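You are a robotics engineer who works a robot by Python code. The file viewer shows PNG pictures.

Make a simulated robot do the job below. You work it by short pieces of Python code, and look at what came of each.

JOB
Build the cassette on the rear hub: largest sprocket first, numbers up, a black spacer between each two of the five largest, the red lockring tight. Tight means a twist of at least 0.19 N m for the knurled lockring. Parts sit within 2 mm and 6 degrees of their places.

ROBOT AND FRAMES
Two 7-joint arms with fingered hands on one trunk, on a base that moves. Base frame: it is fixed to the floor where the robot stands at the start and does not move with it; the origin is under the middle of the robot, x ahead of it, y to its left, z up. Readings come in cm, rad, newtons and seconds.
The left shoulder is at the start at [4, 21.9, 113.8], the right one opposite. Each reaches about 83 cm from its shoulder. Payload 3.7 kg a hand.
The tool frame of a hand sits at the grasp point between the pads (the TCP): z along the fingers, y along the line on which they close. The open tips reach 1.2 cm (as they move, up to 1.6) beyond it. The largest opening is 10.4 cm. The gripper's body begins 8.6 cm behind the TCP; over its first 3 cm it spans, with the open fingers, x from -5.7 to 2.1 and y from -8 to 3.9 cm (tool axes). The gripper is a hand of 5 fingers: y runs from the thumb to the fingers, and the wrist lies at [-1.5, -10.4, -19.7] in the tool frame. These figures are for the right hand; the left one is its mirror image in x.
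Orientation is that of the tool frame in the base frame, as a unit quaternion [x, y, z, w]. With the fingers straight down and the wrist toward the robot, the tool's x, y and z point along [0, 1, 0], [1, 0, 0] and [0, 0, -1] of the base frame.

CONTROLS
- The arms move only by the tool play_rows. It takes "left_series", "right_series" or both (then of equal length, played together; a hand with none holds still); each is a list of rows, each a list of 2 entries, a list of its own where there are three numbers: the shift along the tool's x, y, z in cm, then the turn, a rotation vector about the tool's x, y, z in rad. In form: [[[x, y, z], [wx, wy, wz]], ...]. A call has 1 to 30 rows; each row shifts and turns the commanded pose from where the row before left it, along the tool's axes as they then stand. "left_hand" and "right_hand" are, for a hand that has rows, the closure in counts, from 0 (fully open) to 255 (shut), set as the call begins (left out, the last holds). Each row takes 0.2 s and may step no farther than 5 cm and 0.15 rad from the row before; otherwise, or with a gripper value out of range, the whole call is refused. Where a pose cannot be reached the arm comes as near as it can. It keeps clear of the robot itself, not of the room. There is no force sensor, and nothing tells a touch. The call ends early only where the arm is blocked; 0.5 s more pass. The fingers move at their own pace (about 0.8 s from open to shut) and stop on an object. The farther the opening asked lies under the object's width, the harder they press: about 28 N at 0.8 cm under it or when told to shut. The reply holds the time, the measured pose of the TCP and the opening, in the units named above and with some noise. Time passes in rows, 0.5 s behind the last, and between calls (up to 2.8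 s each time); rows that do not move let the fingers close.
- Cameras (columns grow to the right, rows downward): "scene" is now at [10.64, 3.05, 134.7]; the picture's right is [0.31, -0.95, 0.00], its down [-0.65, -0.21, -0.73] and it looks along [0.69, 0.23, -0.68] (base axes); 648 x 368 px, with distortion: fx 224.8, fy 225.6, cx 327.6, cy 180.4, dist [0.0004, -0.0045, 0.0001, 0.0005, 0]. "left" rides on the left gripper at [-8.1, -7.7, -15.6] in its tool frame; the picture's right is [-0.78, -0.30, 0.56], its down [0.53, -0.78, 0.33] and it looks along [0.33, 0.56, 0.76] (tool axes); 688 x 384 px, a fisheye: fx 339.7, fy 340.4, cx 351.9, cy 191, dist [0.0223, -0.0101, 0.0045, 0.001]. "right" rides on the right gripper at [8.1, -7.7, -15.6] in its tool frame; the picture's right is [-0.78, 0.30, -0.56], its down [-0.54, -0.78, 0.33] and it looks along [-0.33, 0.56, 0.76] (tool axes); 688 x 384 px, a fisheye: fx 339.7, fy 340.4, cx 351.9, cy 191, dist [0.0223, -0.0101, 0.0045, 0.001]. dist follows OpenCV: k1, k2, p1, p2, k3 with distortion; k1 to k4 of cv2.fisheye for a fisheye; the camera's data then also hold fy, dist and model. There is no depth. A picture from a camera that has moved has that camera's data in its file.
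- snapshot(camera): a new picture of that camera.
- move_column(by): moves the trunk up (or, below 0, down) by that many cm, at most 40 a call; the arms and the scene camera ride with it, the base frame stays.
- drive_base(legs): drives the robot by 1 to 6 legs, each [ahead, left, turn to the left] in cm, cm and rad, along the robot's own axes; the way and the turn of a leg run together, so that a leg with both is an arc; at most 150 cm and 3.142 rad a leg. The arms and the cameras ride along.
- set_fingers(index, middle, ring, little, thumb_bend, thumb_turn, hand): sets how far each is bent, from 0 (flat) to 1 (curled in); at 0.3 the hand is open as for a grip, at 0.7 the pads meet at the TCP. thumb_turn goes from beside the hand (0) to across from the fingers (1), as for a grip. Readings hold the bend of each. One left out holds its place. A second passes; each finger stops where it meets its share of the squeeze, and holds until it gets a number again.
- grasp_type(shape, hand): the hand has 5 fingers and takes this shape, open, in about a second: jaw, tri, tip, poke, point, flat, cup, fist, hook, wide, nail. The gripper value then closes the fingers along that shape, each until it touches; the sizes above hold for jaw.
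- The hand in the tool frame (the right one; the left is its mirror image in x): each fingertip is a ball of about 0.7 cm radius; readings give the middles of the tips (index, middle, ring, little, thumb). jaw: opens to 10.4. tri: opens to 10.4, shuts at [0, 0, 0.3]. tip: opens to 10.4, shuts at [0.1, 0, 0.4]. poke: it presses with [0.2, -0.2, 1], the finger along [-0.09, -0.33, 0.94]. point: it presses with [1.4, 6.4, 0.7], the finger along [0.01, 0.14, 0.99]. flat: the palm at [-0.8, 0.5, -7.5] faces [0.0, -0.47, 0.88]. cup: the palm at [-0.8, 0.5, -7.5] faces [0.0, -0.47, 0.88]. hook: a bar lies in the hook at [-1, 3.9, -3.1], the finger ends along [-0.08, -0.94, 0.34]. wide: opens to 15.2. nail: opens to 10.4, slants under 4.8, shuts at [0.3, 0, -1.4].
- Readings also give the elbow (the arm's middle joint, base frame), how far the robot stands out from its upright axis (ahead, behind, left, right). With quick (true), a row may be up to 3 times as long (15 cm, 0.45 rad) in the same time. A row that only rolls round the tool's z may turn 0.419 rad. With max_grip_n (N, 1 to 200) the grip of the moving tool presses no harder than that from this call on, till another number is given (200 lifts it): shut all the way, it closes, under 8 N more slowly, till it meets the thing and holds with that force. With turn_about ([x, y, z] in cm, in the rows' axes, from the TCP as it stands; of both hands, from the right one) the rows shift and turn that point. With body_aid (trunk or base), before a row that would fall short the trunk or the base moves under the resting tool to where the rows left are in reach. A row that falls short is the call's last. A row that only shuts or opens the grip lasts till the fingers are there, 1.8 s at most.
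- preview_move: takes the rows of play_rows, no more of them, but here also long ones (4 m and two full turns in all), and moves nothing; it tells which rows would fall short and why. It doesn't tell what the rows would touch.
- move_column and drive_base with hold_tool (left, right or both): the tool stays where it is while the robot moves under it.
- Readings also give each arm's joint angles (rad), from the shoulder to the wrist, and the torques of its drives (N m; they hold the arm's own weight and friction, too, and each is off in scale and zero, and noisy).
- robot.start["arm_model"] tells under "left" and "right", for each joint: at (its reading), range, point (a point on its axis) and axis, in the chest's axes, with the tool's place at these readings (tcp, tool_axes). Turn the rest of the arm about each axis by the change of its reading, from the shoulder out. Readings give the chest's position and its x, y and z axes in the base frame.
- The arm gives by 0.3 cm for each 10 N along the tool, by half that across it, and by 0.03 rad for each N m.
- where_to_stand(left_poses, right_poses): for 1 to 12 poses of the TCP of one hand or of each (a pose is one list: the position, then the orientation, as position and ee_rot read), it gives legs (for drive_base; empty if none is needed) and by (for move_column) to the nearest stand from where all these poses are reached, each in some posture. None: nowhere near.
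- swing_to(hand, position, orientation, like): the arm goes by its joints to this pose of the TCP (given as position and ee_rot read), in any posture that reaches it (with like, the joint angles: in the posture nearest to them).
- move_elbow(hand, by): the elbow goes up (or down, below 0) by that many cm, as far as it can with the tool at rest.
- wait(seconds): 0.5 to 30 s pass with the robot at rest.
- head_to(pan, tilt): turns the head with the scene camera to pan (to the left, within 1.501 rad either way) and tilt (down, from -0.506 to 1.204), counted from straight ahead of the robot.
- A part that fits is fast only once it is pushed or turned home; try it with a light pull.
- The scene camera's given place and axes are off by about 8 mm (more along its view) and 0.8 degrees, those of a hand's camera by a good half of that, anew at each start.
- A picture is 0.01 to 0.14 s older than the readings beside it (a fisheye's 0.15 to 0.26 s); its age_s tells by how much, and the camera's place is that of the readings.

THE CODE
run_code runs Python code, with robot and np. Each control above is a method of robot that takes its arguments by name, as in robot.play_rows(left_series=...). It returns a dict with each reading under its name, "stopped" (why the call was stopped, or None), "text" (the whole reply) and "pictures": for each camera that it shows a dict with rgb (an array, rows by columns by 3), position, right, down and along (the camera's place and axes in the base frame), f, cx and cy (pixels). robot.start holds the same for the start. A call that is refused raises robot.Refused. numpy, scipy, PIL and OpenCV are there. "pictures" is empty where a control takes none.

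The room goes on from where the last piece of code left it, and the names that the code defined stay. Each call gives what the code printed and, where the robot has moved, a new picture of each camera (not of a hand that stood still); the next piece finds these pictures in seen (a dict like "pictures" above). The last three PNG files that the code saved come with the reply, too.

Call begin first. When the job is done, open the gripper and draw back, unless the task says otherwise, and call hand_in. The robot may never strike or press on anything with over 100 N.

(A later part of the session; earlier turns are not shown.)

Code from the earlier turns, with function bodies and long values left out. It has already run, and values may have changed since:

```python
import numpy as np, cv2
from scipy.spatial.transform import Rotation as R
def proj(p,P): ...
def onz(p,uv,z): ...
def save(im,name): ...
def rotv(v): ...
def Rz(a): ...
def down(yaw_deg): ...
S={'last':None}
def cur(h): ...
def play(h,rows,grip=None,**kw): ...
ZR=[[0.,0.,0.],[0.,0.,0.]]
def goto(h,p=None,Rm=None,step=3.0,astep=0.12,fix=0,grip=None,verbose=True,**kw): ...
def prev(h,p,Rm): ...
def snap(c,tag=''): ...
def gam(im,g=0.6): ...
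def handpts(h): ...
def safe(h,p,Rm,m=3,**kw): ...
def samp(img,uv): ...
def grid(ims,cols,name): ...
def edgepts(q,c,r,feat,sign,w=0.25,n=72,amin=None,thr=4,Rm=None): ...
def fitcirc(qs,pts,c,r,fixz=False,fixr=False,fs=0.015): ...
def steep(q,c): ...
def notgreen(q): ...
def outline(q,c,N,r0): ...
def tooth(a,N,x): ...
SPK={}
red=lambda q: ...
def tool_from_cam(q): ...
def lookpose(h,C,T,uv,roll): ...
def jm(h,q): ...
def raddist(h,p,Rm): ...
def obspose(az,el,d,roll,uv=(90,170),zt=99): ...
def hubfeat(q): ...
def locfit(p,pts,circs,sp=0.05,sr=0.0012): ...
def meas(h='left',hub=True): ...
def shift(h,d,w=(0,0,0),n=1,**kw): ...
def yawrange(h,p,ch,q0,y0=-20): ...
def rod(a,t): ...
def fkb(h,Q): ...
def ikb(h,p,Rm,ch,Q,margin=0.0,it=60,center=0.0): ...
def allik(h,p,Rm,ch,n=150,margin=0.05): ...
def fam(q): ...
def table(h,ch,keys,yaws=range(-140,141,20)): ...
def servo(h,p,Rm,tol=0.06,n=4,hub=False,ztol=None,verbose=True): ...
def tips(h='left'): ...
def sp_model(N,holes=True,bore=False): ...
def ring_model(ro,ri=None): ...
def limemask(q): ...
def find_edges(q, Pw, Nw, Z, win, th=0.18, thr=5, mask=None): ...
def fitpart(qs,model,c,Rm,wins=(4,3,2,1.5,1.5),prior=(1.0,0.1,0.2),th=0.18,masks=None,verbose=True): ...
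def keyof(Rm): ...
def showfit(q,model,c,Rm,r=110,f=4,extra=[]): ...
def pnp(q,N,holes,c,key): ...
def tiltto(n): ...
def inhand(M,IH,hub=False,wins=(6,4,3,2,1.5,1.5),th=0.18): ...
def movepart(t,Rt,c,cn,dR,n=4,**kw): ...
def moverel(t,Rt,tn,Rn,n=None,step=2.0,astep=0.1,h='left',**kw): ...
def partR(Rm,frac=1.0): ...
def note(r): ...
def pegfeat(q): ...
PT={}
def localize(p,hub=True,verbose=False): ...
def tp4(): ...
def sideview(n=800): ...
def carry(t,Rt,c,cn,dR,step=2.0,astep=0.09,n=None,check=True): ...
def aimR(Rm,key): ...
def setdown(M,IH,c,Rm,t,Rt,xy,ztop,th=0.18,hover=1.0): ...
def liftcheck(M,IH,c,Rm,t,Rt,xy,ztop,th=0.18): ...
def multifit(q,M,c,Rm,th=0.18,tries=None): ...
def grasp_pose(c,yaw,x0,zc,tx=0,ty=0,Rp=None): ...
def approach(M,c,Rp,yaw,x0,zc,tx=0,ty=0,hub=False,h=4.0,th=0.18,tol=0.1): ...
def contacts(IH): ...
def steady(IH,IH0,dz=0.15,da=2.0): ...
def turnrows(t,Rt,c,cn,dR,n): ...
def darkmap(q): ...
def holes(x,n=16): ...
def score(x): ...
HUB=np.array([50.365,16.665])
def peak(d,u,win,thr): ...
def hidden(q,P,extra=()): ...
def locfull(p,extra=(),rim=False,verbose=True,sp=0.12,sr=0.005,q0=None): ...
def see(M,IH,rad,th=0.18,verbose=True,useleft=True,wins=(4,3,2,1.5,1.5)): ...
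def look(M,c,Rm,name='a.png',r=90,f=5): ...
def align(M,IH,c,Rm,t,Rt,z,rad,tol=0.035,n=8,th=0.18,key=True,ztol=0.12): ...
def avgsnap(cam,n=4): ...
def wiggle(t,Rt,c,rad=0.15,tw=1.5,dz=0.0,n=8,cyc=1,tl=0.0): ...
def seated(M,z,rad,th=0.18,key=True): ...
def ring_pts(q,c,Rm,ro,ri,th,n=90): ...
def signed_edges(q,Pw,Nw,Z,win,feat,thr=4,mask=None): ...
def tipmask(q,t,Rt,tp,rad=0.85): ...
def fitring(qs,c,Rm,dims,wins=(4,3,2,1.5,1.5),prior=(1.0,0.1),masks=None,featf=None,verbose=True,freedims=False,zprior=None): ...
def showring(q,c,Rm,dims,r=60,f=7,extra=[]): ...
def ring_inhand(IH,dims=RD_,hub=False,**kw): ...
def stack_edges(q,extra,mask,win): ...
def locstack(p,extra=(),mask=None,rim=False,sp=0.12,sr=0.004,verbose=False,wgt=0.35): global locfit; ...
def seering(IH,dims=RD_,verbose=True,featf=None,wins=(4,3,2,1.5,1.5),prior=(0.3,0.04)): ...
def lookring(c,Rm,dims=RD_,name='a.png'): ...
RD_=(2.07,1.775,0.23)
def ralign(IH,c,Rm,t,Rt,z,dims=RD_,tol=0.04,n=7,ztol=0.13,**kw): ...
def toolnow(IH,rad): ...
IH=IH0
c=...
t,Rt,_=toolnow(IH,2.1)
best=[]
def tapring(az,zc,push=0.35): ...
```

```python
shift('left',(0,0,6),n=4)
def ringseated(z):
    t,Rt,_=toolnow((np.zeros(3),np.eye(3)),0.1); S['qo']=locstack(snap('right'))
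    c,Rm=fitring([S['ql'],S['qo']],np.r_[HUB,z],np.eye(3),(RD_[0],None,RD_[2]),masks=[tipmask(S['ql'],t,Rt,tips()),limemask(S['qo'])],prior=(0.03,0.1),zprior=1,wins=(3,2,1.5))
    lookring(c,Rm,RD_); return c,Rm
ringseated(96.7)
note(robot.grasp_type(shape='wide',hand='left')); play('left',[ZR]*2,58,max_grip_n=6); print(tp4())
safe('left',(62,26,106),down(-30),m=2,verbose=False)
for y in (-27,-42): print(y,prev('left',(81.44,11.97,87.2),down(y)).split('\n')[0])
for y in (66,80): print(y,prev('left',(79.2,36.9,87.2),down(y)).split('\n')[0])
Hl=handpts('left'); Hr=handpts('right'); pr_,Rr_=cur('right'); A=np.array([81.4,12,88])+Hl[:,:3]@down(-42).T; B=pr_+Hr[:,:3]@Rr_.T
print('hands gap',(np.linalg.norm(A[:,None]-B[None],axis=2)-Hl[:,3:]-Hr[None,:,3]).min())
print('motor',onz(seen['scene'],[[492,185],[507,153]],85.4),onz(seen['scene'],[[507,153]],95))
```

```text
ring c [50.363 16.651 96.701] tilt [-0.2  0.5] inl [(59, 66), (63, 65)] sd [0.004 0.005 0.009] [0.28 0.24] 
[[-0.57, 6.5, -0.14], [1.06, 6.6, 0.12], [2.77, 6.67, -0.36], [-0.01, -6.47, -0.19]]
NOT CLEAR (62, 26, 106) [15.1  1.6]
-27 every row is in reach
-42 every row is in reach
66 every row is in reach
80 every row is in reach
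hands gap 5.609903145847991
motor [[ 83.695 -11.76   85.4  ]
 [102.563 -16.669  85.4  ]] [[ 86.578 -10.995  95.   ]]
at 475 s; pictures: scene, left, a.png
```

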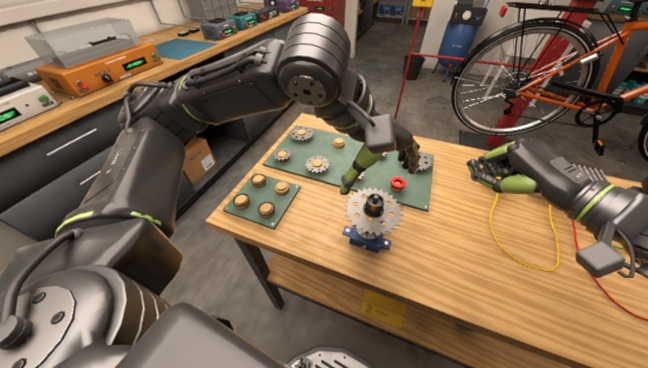

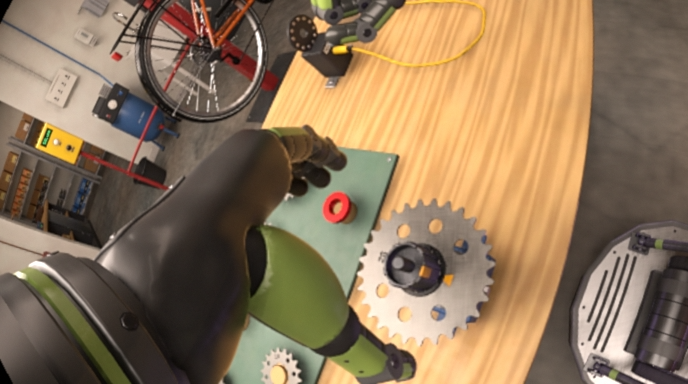

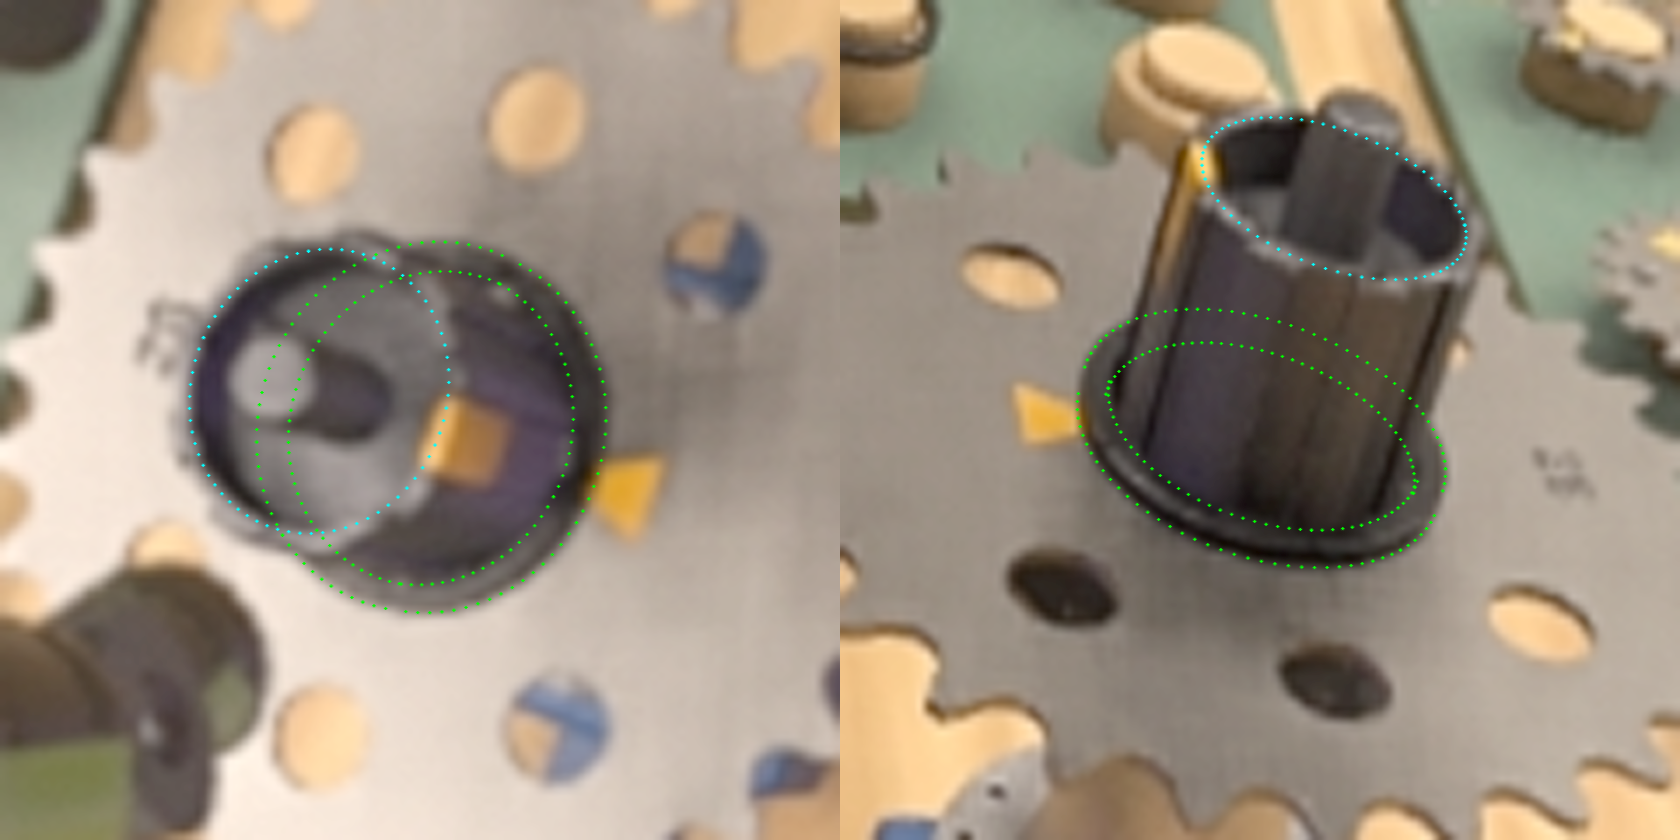

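```python
def clear(h,p1,R1,start=None):
    p0,R0=cur(h) if start is None else start; H=handpts(h); rv=R.from_matrix(R0.T@R1).as_rotvec(); mt=mh=99
    for t in np.linspace(0,1,21):
        P=(p0+(np.array(p1)-p0)*t)+H[:,:3]@(R0@rotv(rv*t)).T
        mt=min(mt,(P[:,2]-H[:,3]-89).min())
        dr=np.maximum(np.linalg.norm(P[:,:2]-HUB,axis=1)-6,0); dz=np.maximum(P[:,2]-100.5,0)
        mh=min(mh,(np.hypot(dr,dz)-H[:,3]).min())
    return mt,mh
GONE={28,24}
M=sp_model(24); c=SPK[24]['c'].copy(); Rm=Rz(np.radians(37.3))
safe('left',(66,20,106),down(-40),m=2,verbose=False)
safe('left',(80,12,96),down(-42),m=2,verbose=False); print(S['last']['left_elbow'],S['last']['left_joint angles'])
IH,c,Rm,q,t,Rt=approach(M,c,Rm,-42,0.65,-0.7,2.5,0)
def nudge(M,IH,c,Rm,t,Rt,target,n=5,tol=0.1,th=0.18):
    for i in range(n):
        e=IH[0]-np.array(target)
        if np.abs(e).max()<tol: break
        moverel(t,Rt,t+Rt@e,Rt,step=0.5); cw,Rw=c,Rm
        (t,Rt),_,q=meas('left',False); c,Rm=fitpart([q],M,cw,Rw,th=th,verbose=False,wins=(6,4,3,2,1.5)); IH=(Rt.T@(c-t),Rt.T@Rm)
        print('  nudge',IH[0],c)
    return IH,c,Rm,t,Rt
IH,c,Rm,t,Rt=nudge(M,IH,c,Rm,t,Rt,(0.65,-0.8,-0.74)); contacts(IH); print(tp4(),c[:2]-PT[24][:2],S['last']['left_joint angles'])
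```

```text
[47.56, 33.06, 111.05] [1.475, 0.159, -1.173, 0.752, 1.356, -1.121, -0.215]
part fit off [-0.142 -0.271 -0.173]
approach 2 part [81.298 11.701 87.447] 37.4 in hand [ 0.614  0.067 -0.852] [-0.1  2.6]
  nudge [ 0.751 -0.793 -0.671] [81.393 12.059 87.565]
  nudge [ 0.644 -0.788 -0.652] [81.448 11.88  87.707]
  r [7.4  7.43 7.76 5.82] depth [ 0.11  0.36 -0.12  0.64] bend [0.27, 0.26, 0.25, 0.23, 0.11, 0.97]
[[-0.57, 6.5, -0.14], [1.06, 6.6, 0.12], [2.77, 6.67, -0.36], [-0.01, -6.6, -0.17]] [ 0.022 -0.123] [1.342, 0.082, -1.196, 0.585, 1.381, -0.911, -0.36]
at 485 s; pictures: scene, left
```

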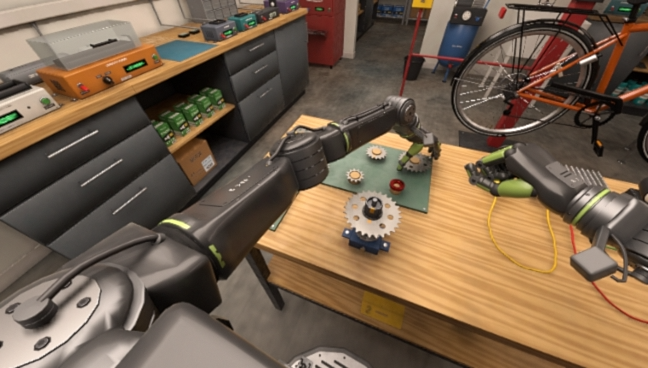

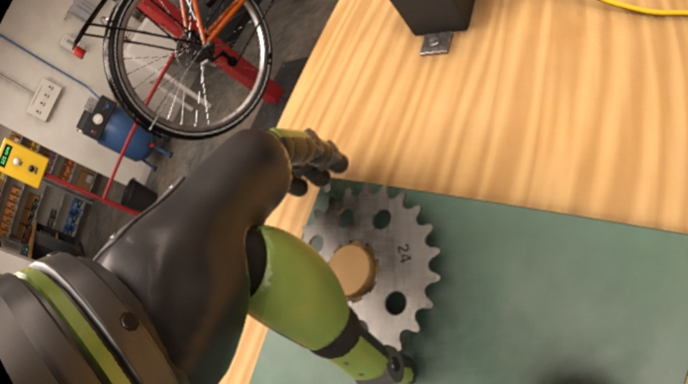

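```python
def pegoff(q,c,Rm,peg,ztop):
    # plate centre minus peg centre, with the plate taken as lying at ztop
    v=c-q['position']; cc=q['position']+v*(ztop-q['position'][2])/v[2]
    qq=dict(q); qq['position']=q['position']+[0,0,ztop-c[2]]; cc=np.r_[c[:2],ztop]
    p_=np.r_[cc[:2],88.0]; m=limemask(q); pf=pegfeat(qq)
    for w in (0.35,0.2,0.12):
        e=edgepts(qq,p_,1.40,pf,-1,w,n=72,thr=25); e=np.array([u for u in e if not m[int(u[1]),int(u[0])]])
        p_,_,res,n=fitcirc([qq],[e],p_,1.40,fixz=True,fixr=True)
    return cc[:2]-p_[:2],n
o,n=pegoff(localize(snap('left'),False),c,Rm,24,87.62); print(o,n,Rt[:2,:2].T@o)
moverel(t,Rt,t+Rt@[0,0.12,0]+[0,0,-0.05],Rt,n=1)
r=note(robot.set_fingers(index=0.55,middle=0.55,ring=0.55,hand='left')); r=note(robot.wait(seconds=1.0)); print(tp4())
IH,c,Rm,q,t,Rt=inhand(M,IH); contacts(IH)
o,n=pegoff(q,c,Rm,24,87.62); print('plate-peg in tool xy',Rt[:2,:2].T@o,n)
save(showfit(q,M,c,Rm),'a.png')
```

```text
[0.003 0.007] 42 [ 0.007 -0.002]
[[-0.76, 4.45, 0.63], [1.21, 4.23, 0.37], [2.81, 4.18, 0.25], [-0.04, -6.84, -0.24]]
fit c [81.588 11.897 87.621] tilt [-0.05 -0.11] key 36.6 inl [(124, 158)] sd [0.012 0.004 0.015] [0.16 0.13 0.06]
  in hand [ 0.653 -0.96  -0.713] tilt [-0.36  2.58] w 9.7
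  r [5.65 5.26 5.61 5.89] depth [1.   0.76 0.65 0.64] bend [0.4, 0.43, 0.44, 0.23, 0.08, 0.98]
plate-peg in tool xy [0.044 0.119] 42
at 488 s; pictures: scene, left, a.png
```

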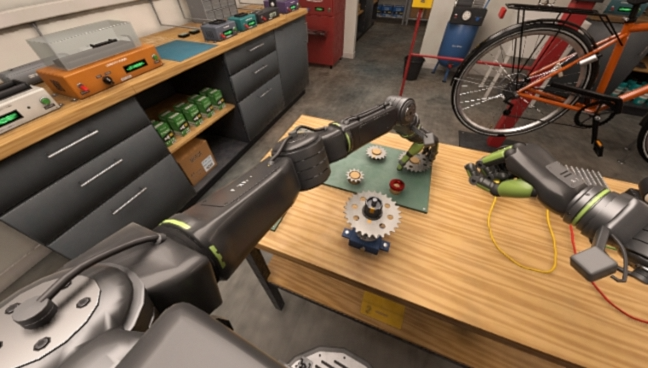

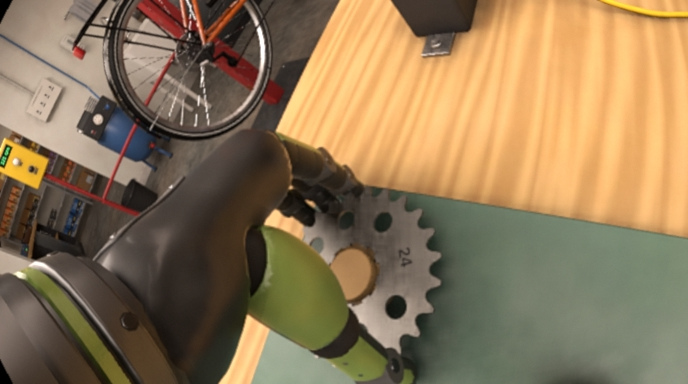

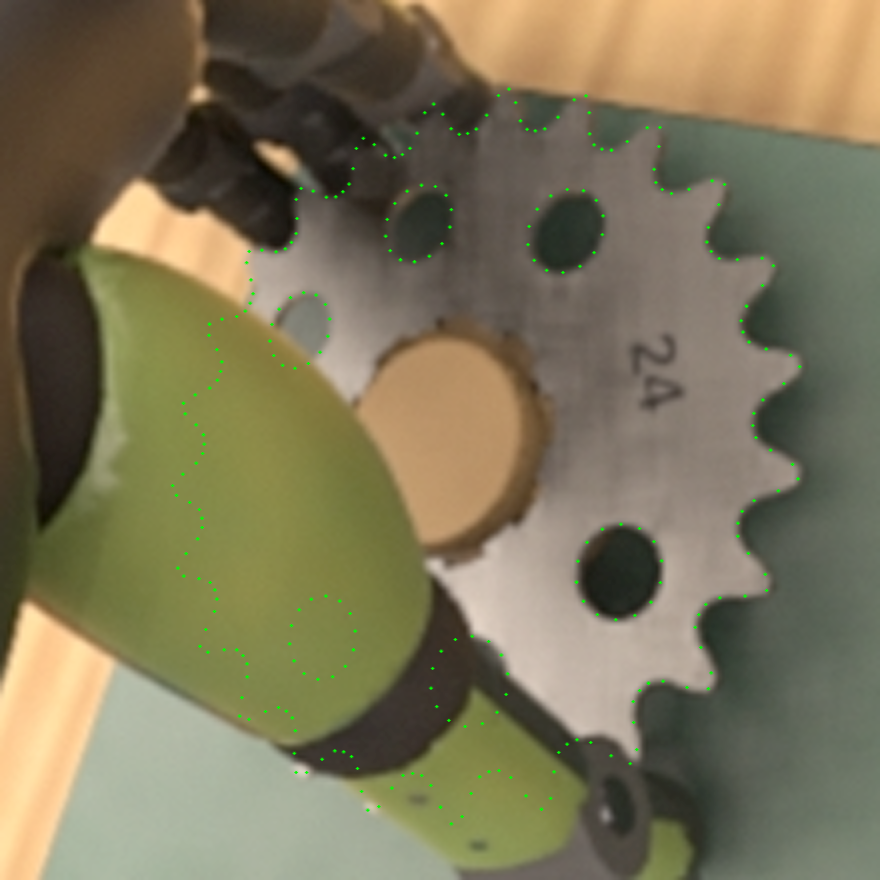

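```python
import inspect
IH0=IH
c00=c.copy()
carry(t,Rt,c,c+[0,0,0.35],np.eye(3),n=2); IH,c,Rm,q,t,Rt=inhand(M,IH); contacts(IH)
if steady(IH,IH0):
    carry(t,Rt,c,c+[0,0,0.9],np.eye(3),n=3); IH,c,Rm,q,t,Rt=inhand(M,IH); contacts(IH); steady(IH,IH0)
save(showfit(q,M,c,Rm,r=150,f=3),'a.png')
```

```text
fit c [81.507 11.823 87.906] tilt [-3.77 -2.13] key 36.65 inl [(129, 153)] sd [0.01  0.003 0.017] [0.19 0.13 0.07]
  in hand [ 0.606 -1.015 -0.74 ] tilt [-4.38  1.19] w 9.61
  r [5.51 5.07 5.31 5.8 ] depth [0.98 1.01 0.95 0.53] bend [0.41, 0.45, 0.46, 0.23, 0.12, 0.99]
  drift 0.077 4.25 UNSTEADY
at 489 s; pictures: scene, left, a.png
```

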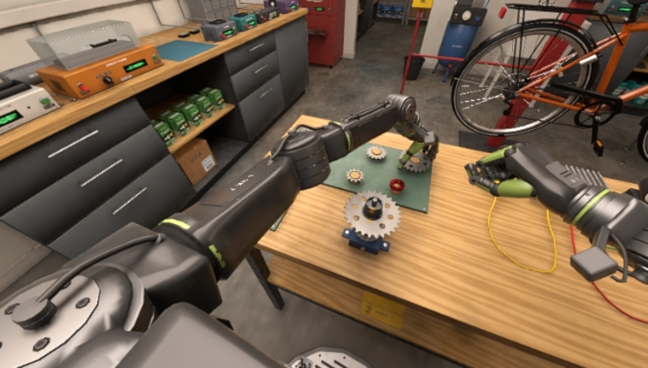

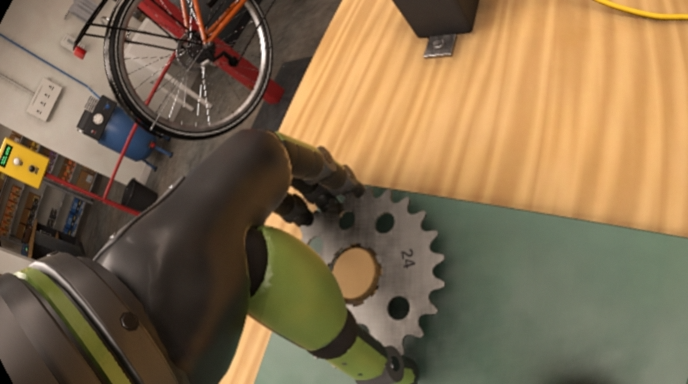

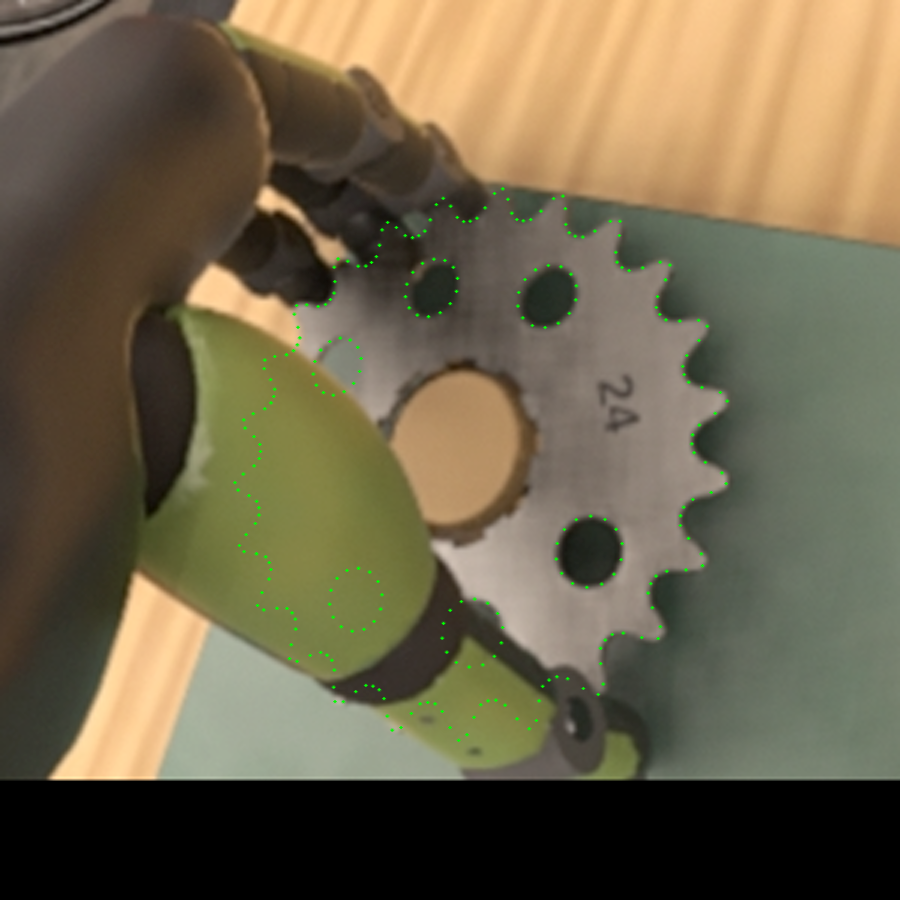

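```python
IH0=IH
note(robot.wait(seconds=2.0)); IH,c,Rm,q,t,Rt=inhand(M,IH); contacts(IH)
if steady(IH,IH0):
    IH0=IH
    carry(t,Rt,c,c+[0,0,0.2],np.eye(3),n=2); IH,c,Rm,q,t,Rt=inhand(M,IH); contacts(IH); steady(IH,IH0)
print(tips().round(2))
```

```text
fit c [81.473 11.859 87.802] tilt [-8.47 -2.24] key 36.15 inl [(130, 157)] sd [0.01  0.003 0.015] [0.18 0.16 0.07]
  in hand [ 0.631 -1.085 -0.642] tilt [-7.62 -2.23] w 9.4
  r [5.5  4.83 4.96 5.75] depth [1.24 1.18 1.23 0.05] bend [0.42, 0.47, 0.49, 0.23, 0.13, 0.99]
  drift 0.123 4.77 UNSTEADY
[[-0.67  4.26  0.67]
 [ 1.03  3.78  0.4 ]
 [ 2.87  3.45  0.21]
 [ 4.32  6.32 -2.38]
 [ 0.01 -6.79 -0.19]]
at 491 s; pictures: scene
```

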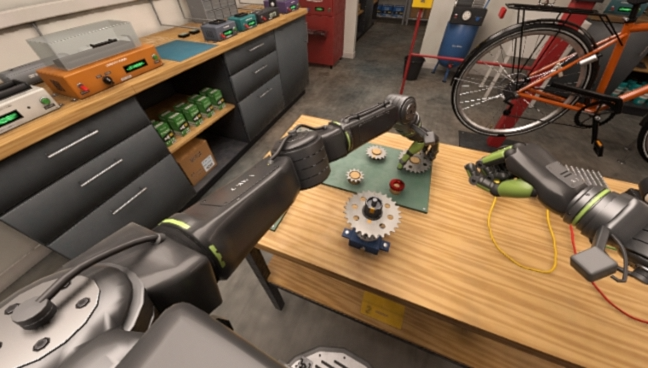

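```python
shift('left',[0,0,-0.35],n=1)
IH,c,Rm,q,t,Rt=inhand(M,IH); contacts(IH)
print(pegoff(q,c,Rm,24,87.62))
save(showfit(q,M,c,Rm,r=150,f=3),'a.png')
if c[2]<87.95:
    play('left',[ZR]*4,40)
    (t,Rt),_,q=meas('left',False)
    print(multifit(q,M,np.r_[c[:2],87.62],Rz(np.radians(36.5)) if abs(Rz(np.pi)[0,0]+1)<1e-6 else Rz(36.5)))
```

```text
fit c [81.387 12.137 87.808] tilt [-5.81  0.88] key 36.04 inl [(132, 155)] sd [0.011 0.003 0.02 ] [0.23 0.15 0.09]
  in hand [ 0.665 -1.044 -0.783] tilt [-3.52 -2.49] w 9.4
  r [5.43 4.71 4.93 5.81] depth [1.51 1.33 1.23 0.21] bend [0.42, 0.47, 0.49, 0.23, 0.13, 0.99]
(array([0.103, 0.037]), 42)
fit c [81.211 12.175 87.569] tilt [ 0.16 -0.01] key 35.78 inl [(129, 164)] sd [0.011 0.004 0.016] [0.19 0.11 0.07]
(array([81.211, 12.175, 87.569]), array([[ 0.811, -0.585,  0.003],
       [ 0.585,  0.811, -0.   ],
       [-0.002,  0.002,  1.   ]]))
at 493 s; pictures: scene, left, a.png
```

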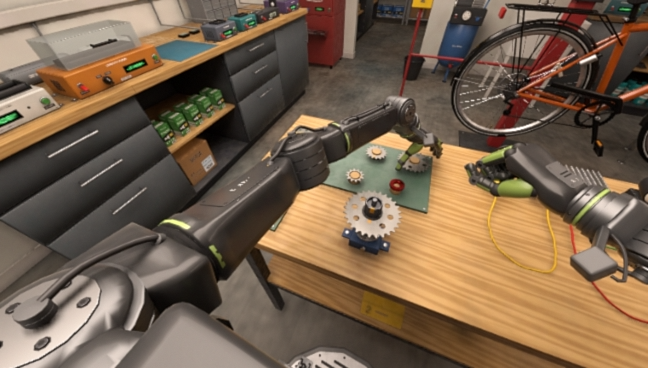

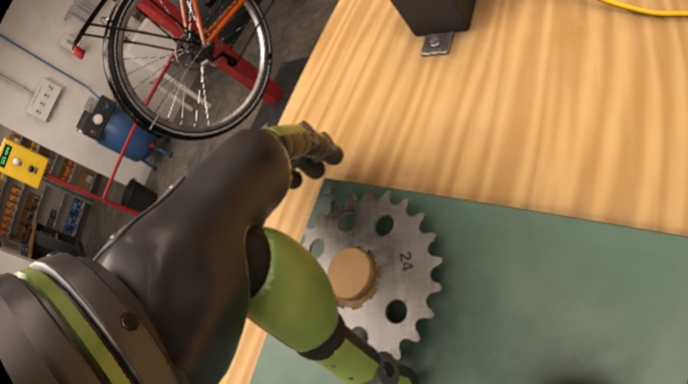

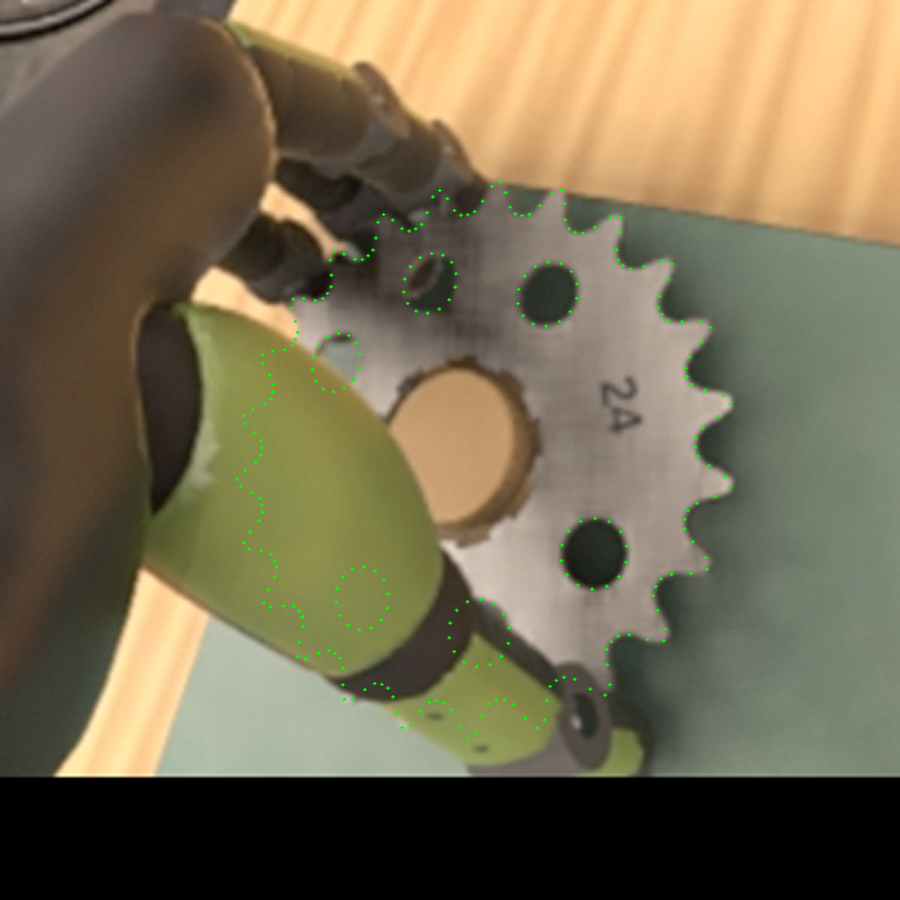

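```python
p,Rc=cur('left')
goto('left',p+[0,0,4],Rc,step=1.5,verbose=False)
goto('left',[72,14,100],down(-30),verbose=False)
safe('left',[62,16,107],down(-20),m=2)
r=safe('left',[51,17,106.5],down(-15),m=2)
ims=[]
def sideview2(n=900):
    (t,Rt),_,ql=meas('left'); qo=localize(snap('right'))
    s=(np.arange(n)+.5)/n*20; Y,Z=np.meshgrid(s-10,s-16); Pw=t+np.stack([0*Y-0.2,Y,Z],-1).reshape(-1,3)@Rt.T
    im=gam(samp(qo['rgb'],proj(qo,Pw).reshape(n,n,2)),0.6).copy()
    for k in (0,4):
        u=tips()[k]; cv2.circle(im,(int((u[1]+10)/20*n),int((u[2]+16)/20*n)),int(0.7/20*n),(255,0,0),1)
    return im[450:]
for g in (15,40,58,90,115,140):
    play('left',[ZR]*4,g); ims.append(sideview2()); print(g,tips()[[0,1,2,4]].round(2).tolist(),S['last']['left_bend'])
grid(ims,2,'a.png')
```

```text
left at [ 61.74  15.93 106.78] err [-0.26 -0.07 -0.22] [-0.004 -0.001 -0.006] q [ 1.635  0.607 -1.211  1.861  1.236 -1.517  0.853] w 12.86
left at [ 51.16  16.96 106.48] err [ 0.16 -0.04 -0.02] [0.006 0.002 0.002] q [ 1.681  0.691 -1.182  2.255  1.306 -1.693  1.234] w 12.86
15 [[-0.73, 7.8, -1.03], [1.11, 7.94, -0.9], [2.7, 7.93, -1.29], [-0.03, -7.98, -1.09]] [0.18, 0.19, 0.16, 0.04, 0.0, 1.0]
40 [[-0.58, 7.07, -0.47], [1.15, 7.13, -0.35], [2.72, 7.18, -0.69], [-0.06, -7.12, -0.56]] [0.24, 0.23, 0.22, 0.14, 0.0, 1.0]
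58 [[-0.59, 6.55, -0.11], [1.15, 6.62, 0.04], [2.76, 6.66, -0.37], [0.04, -6.61, -0.22]] [0.27, 0.26, 0.25, 0.23, 0.09, 0.97]
90 [[-0.58, 5.62, 0.4], [1.09, 5.59, 0.25], [2.74, 5.69, 0.03], [-0.02, -5.68, 0.23]] [0.33, 0.32, 0.32, 0.32, 0.33, 0.97]
115 [[-0.6, 4.89, 0.4], [1.12, 4.96, 0.44], [2.87, 5.0, -0.02], [0.03, -4.82, 0.29]] [0.38, 0.38, 0.38, 0.39, 0.39, 0.98]
140 [[-0.62, 4.1, 0.38], [1.09, 4.15, 0.36], [2.77, 4.15, 0.0], [0.01, -4.28, 0.19]] [0.44, 0.43, 0.43, 0.45, 0.45, 0.99]
at 508 s; pictures: scene, left, a.png
```

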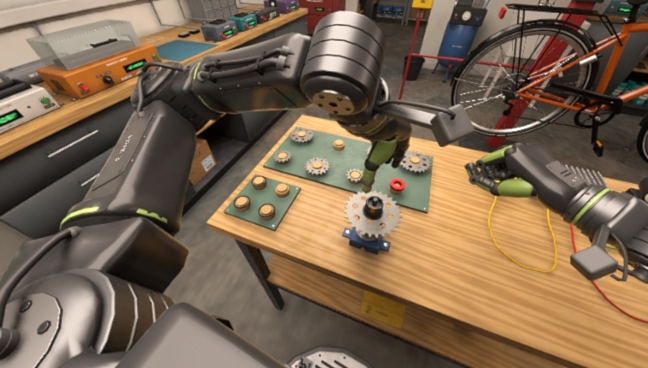

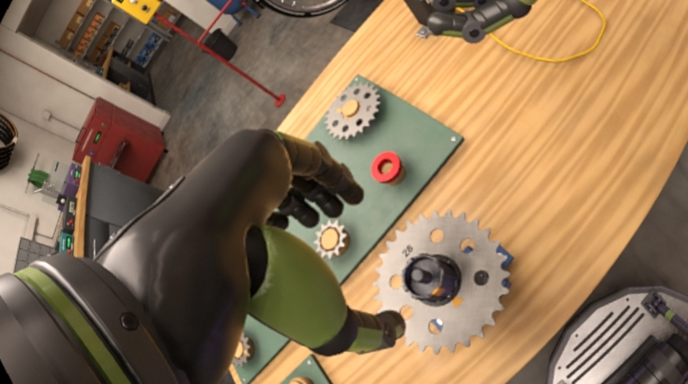

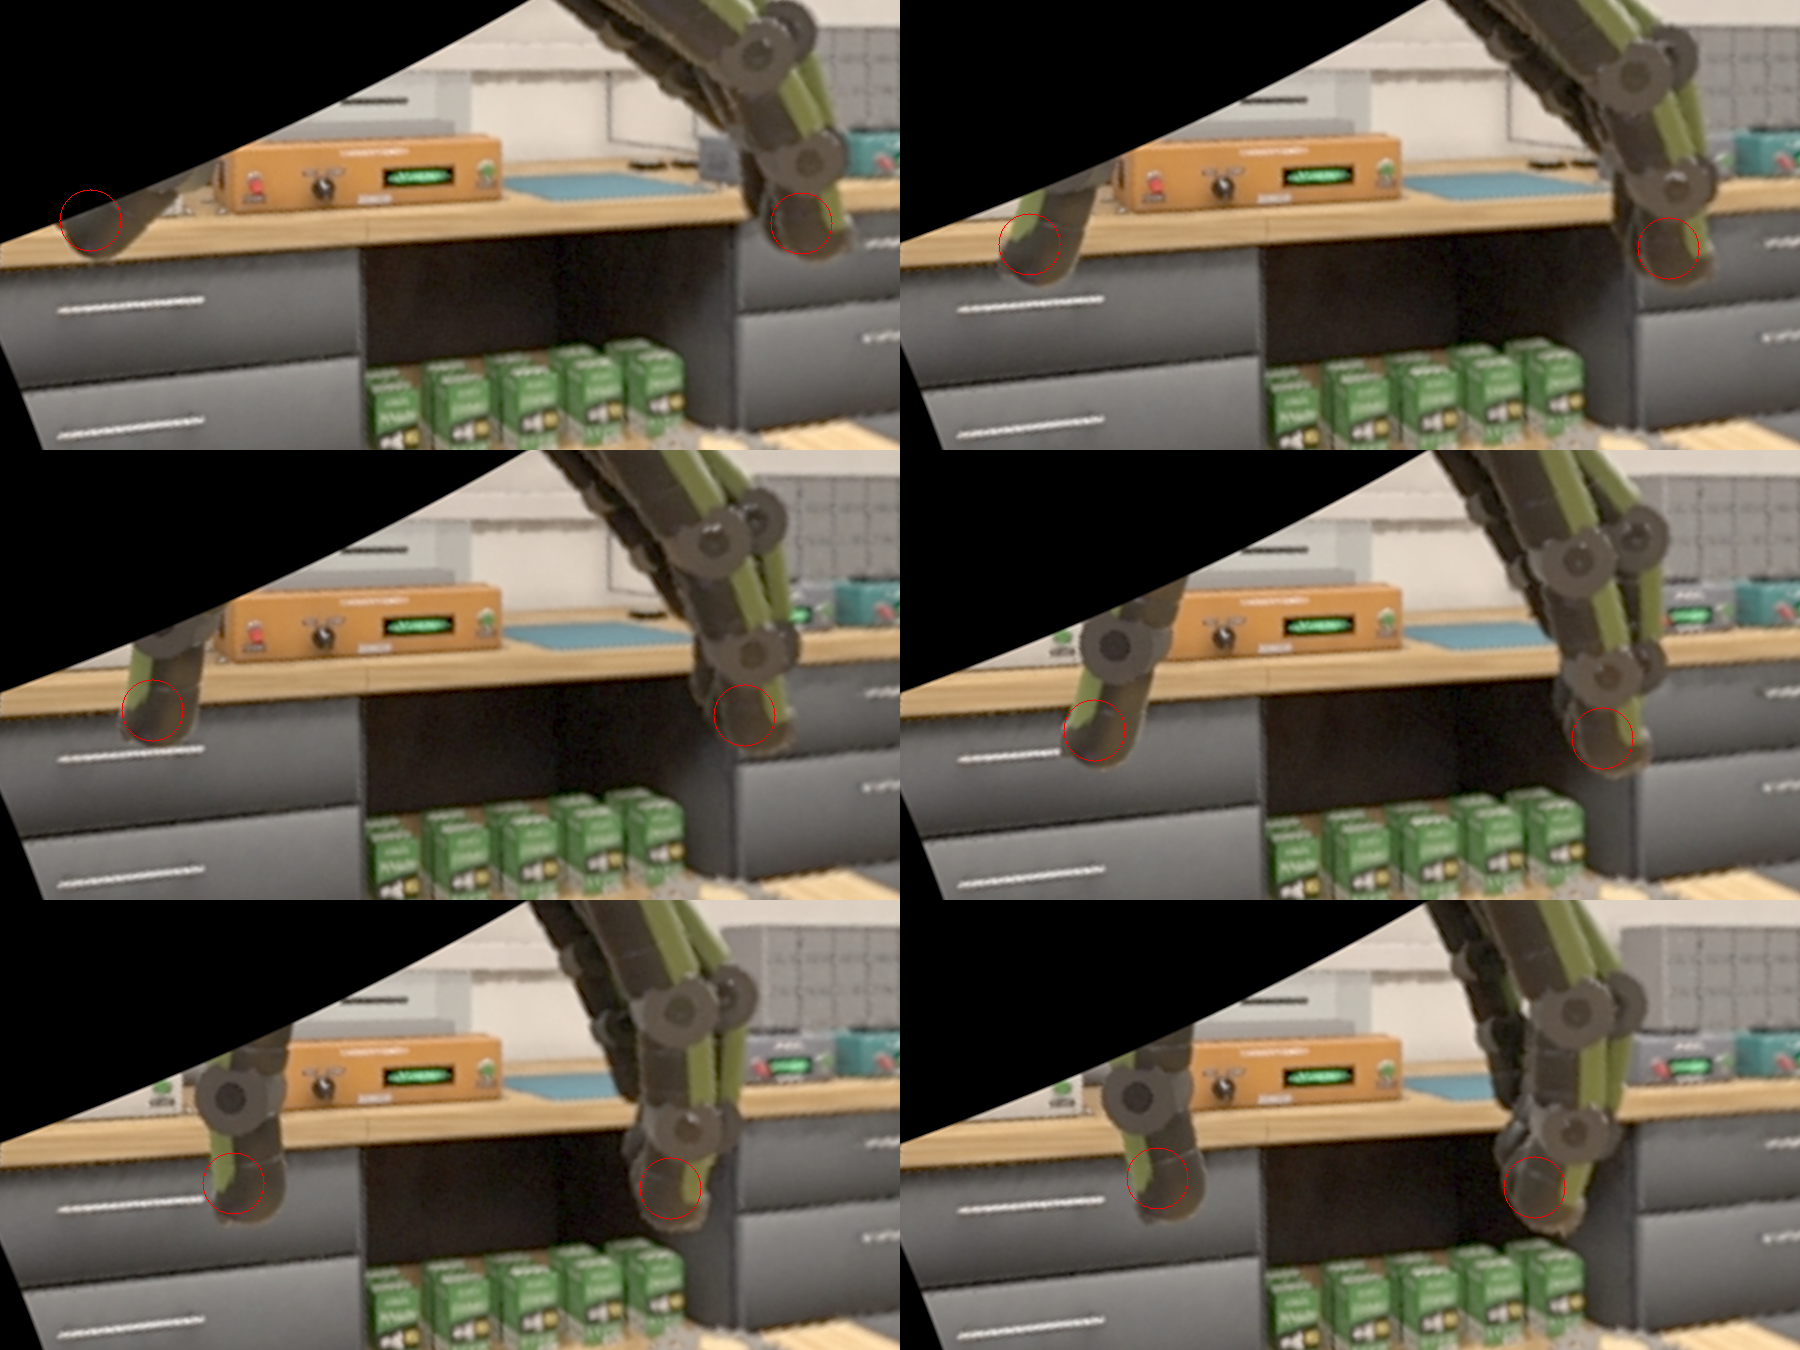

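```python
p,Rc=cur('left')
safe('left',[52.5,17,104.8],down(-15),m=0.5)
ims=[]
for g in (58,66,74):
    play('left',[ZR]*4,g); ims.append(sideview2()); print(g,tips()[[0,1,2,4]].round(2).tolist(),S['last']['left_bend'])
play('left',[ZR]*4,55)
for tb in (0.3,0.4,0.45):
    note(robot.set_fingers(thumb_bend=tb,hand='left')); ims.append(sideview2()); print(tb,tips()[[0,1,2,4]].round(2).tolist(),S['last']['left_bend'])
grid(ims,2,'a.png')
```

```text
left at [ 52.57  16.99 104.68] err [ 0.07 -0.01 -0.12] [-0.001  0.004  0.001] q [ 1.632  0.705 -1.21   2.243  1.243 -1.649  1.208] w 6.76
58 [[-0.65, 6.53, -0.11], [1.09, 6.65, -0.02], [2.82, 6.69, -0.38], [-0.03, -6.6, -0.25]] [0.27, 0.26, 0.25, 0.21, 0.09, 0.97]
66 [[-0.6, 6.31, -0.05], [1.14, 6.3, 0.06], [2.84, 6.39, -0.29], [0.0, -6.41, -0.11]] [0.28, 0.28, 0.27, 0.25, 0.38, 0.97]
74 [[-0.59, 5.73, 0.3], [1.1, 6.11, 0.27], [2.82, 6.2, -0.08], [0.0, -6.21, 0.09]] [0.3, 0.29, 0.28, 0.29, 0.28, 0.97]
0.3 [[-0.66, 6.54, -0.02], [1.21, 6.75, -0.01], [2.83, 6.75, -0.39], [-0.13, -5.69, 0.22]] [0.25, 0.26, 0.25, 0.26, 0.34, 0.97]
0.4 [[-0.66, 6.54, -0.02], [1.21, 6.75, -0.01], [2.83, 6.75, -0.39], [-0.13, -5.69, 0.22]] [0.25, 0.26, 0.25, 0.26, 0.36, 0.97]
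0.45 [[-0.66, 6.54, -0.02], [1.21, 6.75, -0.01], [2.83, 6.75, -0.39], [-0.16, -5.49, 0.21]] [0.25, 0.26, 0.25, 0.25, 0.36, 0.97]
at 523 s; pictures: scene, left, a.png
```

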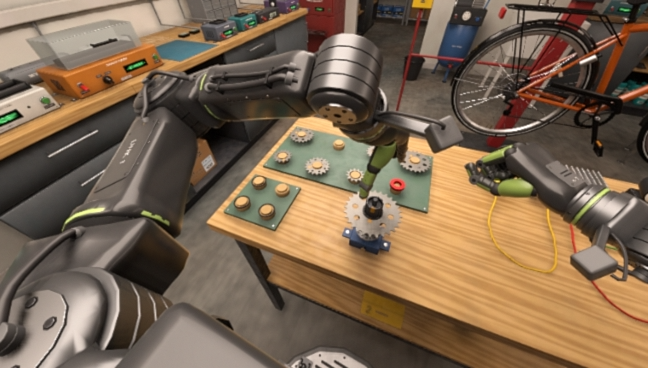

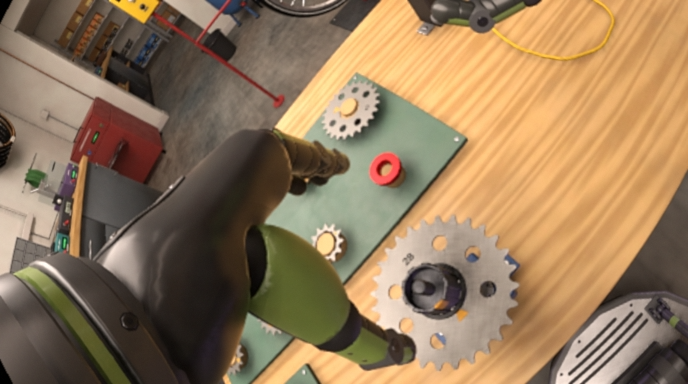

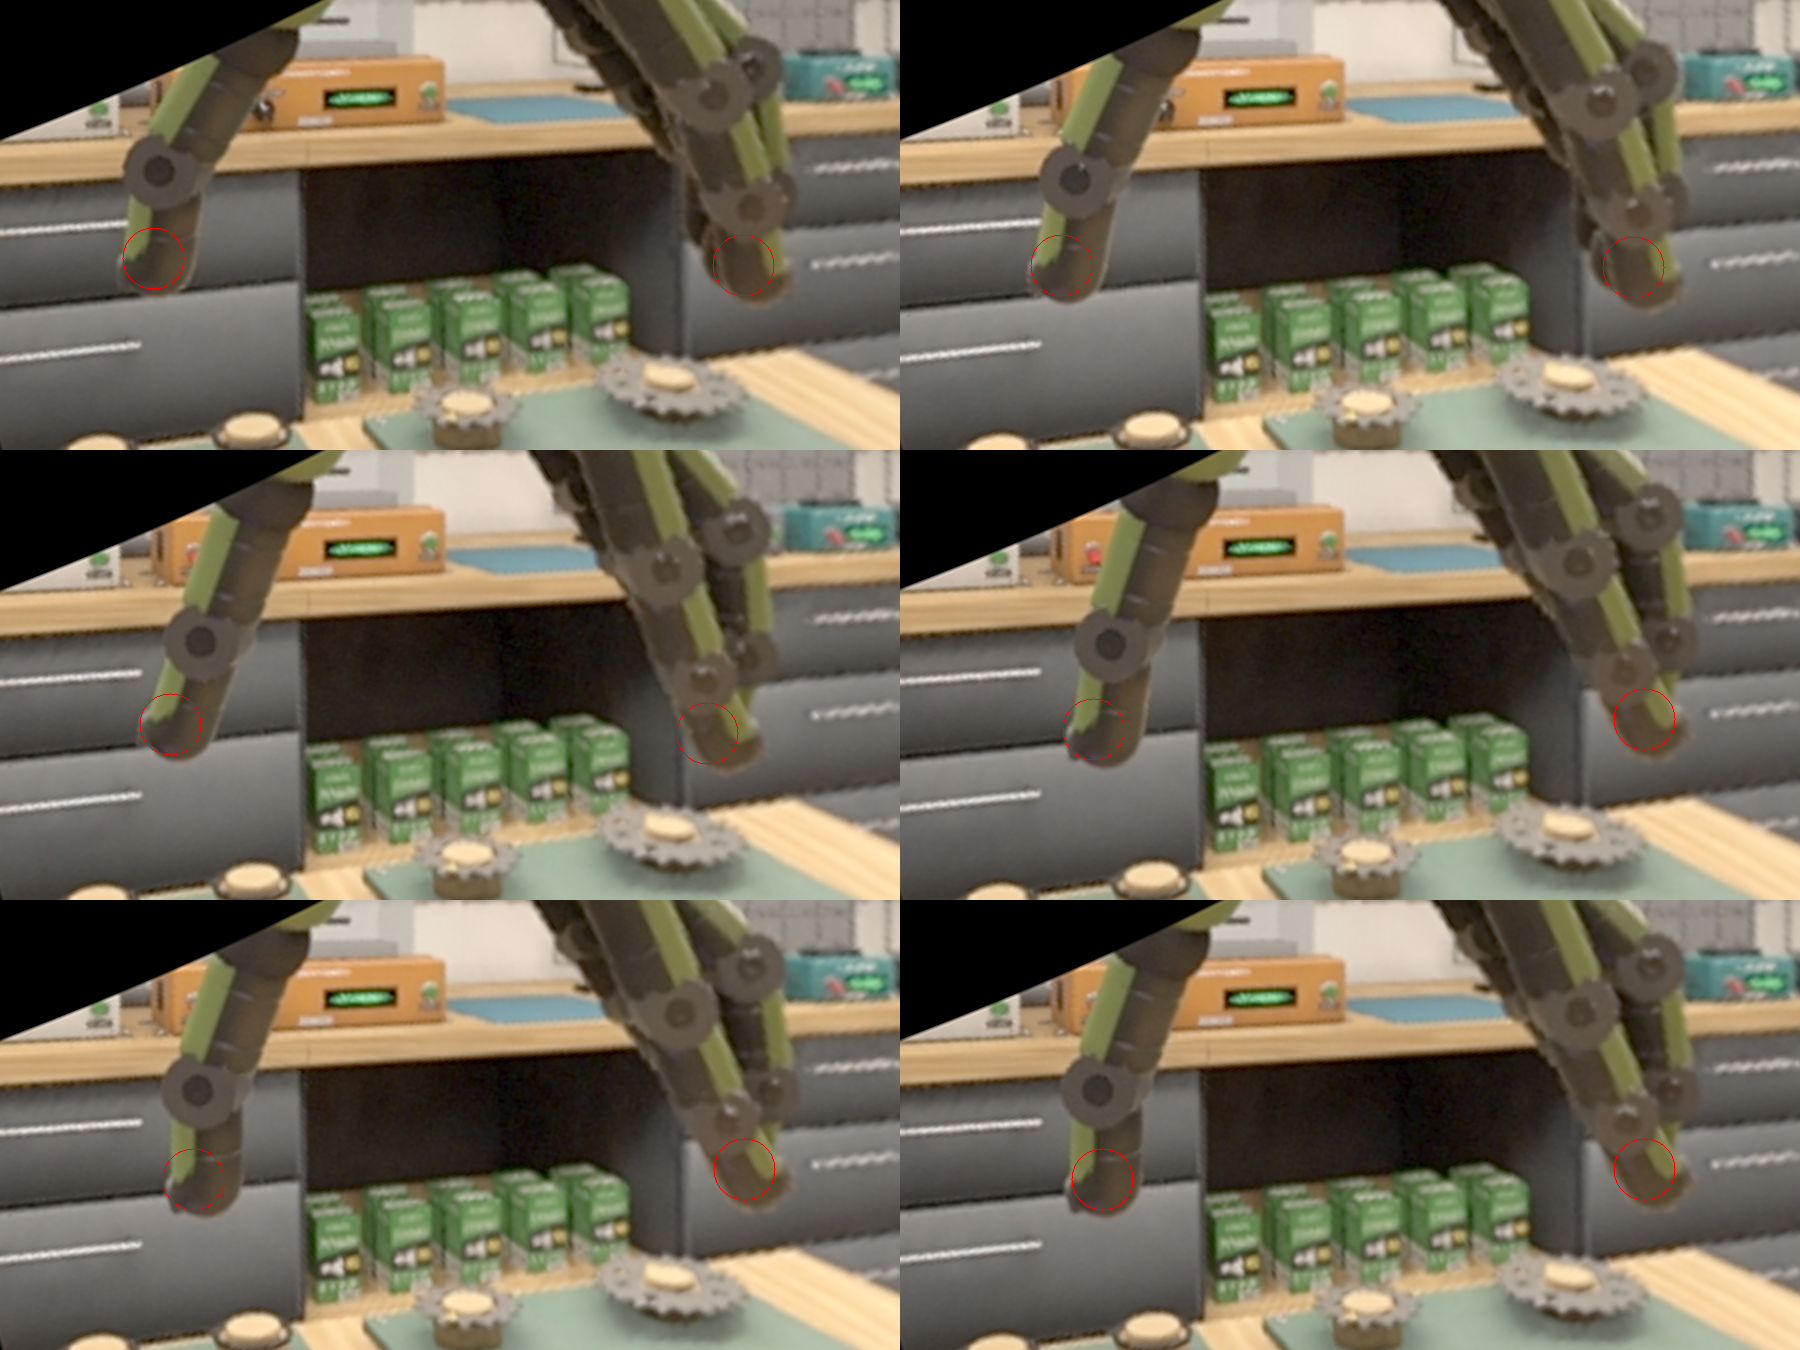

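```python
def rep(tag):
    ims.append(sideview2()); print(tag,tips()[[0,1,2,4]].round(2).tolist(),S['last']['left_bend'])
ims=[]
note(robot.wait(seconds=0.5)); print(tips()[4])
play('left',[ZR]*5,150); play('left',[ZR]*5,48); rep('g48')
note(robot.set_fingers(thumb_bend=0.5,hand='left')); rep('tb.5')
note(robot.set_fingers(thumb_bend=0.55,hand='left')); rep('tb.55')
play('left',[ZR]*5,130); rep('g130')
note(robot.set_fingers(index=0.2,middle=0.2,ring=0.2,little=0.1,hand='left')); rep('f.2')
note(robot.set_fingers(index=0.3,middle=0.3,ring=0.3,hand='left')); rep('f.3')
grid(ims,2,'a.png')
```

```text
[-0.27 -5.41  0.24]
g48 [[-0.62, 6.91, -0.33], [1.03, 6.88, -0.11], [2.8, 6.9, -0.46], [0.0, -6.91, -0.44]] [0.25, 0.25, 0.24, 0.21, 0.0, 0.98]
tb.5 [[-0.62, 6.91, -0.33], [1.03, 6.88, -0.11], [2.8, 6.9, -0.46], [0.24, -5.8, 0.09]] [0.25, 0.25, 0.24, 0.21, 0.16, 0.99]
tb.55 [[-0.62, 6.91, -0.33], [1.03, 6.88, -0.11], [2.8, 6.9, -0.46], [0.13, -5.12, 0.44]] [0.25, 0.25, 0.24, 0.2, 0.33, 0.99]
g130 [[-0.66, 4.45, 0.47], [1.06, 4.49, 0.4], [2.84, 4.41, 0.03], [-0.02, -4.49, 0.26]] [0.42, 0.41, 0.41, 0.43, 0.41, 0.99]
f.2 [[-0.62, 5.47, 0.23], [1.11, 6.0, 0.23], [2.76, 5.83, -0.15], [-0.02, -4.49, 0.26]] [0.34, 0.3, 0.32, 0.4, 0.41, 0.99]
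f.3 [[-0.6, 5.13, 0.4], [1.02, 5.89, 0.42], [2.7, 5.47, -0.04], [-0.02, -4.49, 0.26]] [0.36, 0.3, 0.33, 0.38, 0.42, 0.98]
at 534 s; pictures: scene, left, a.png
```

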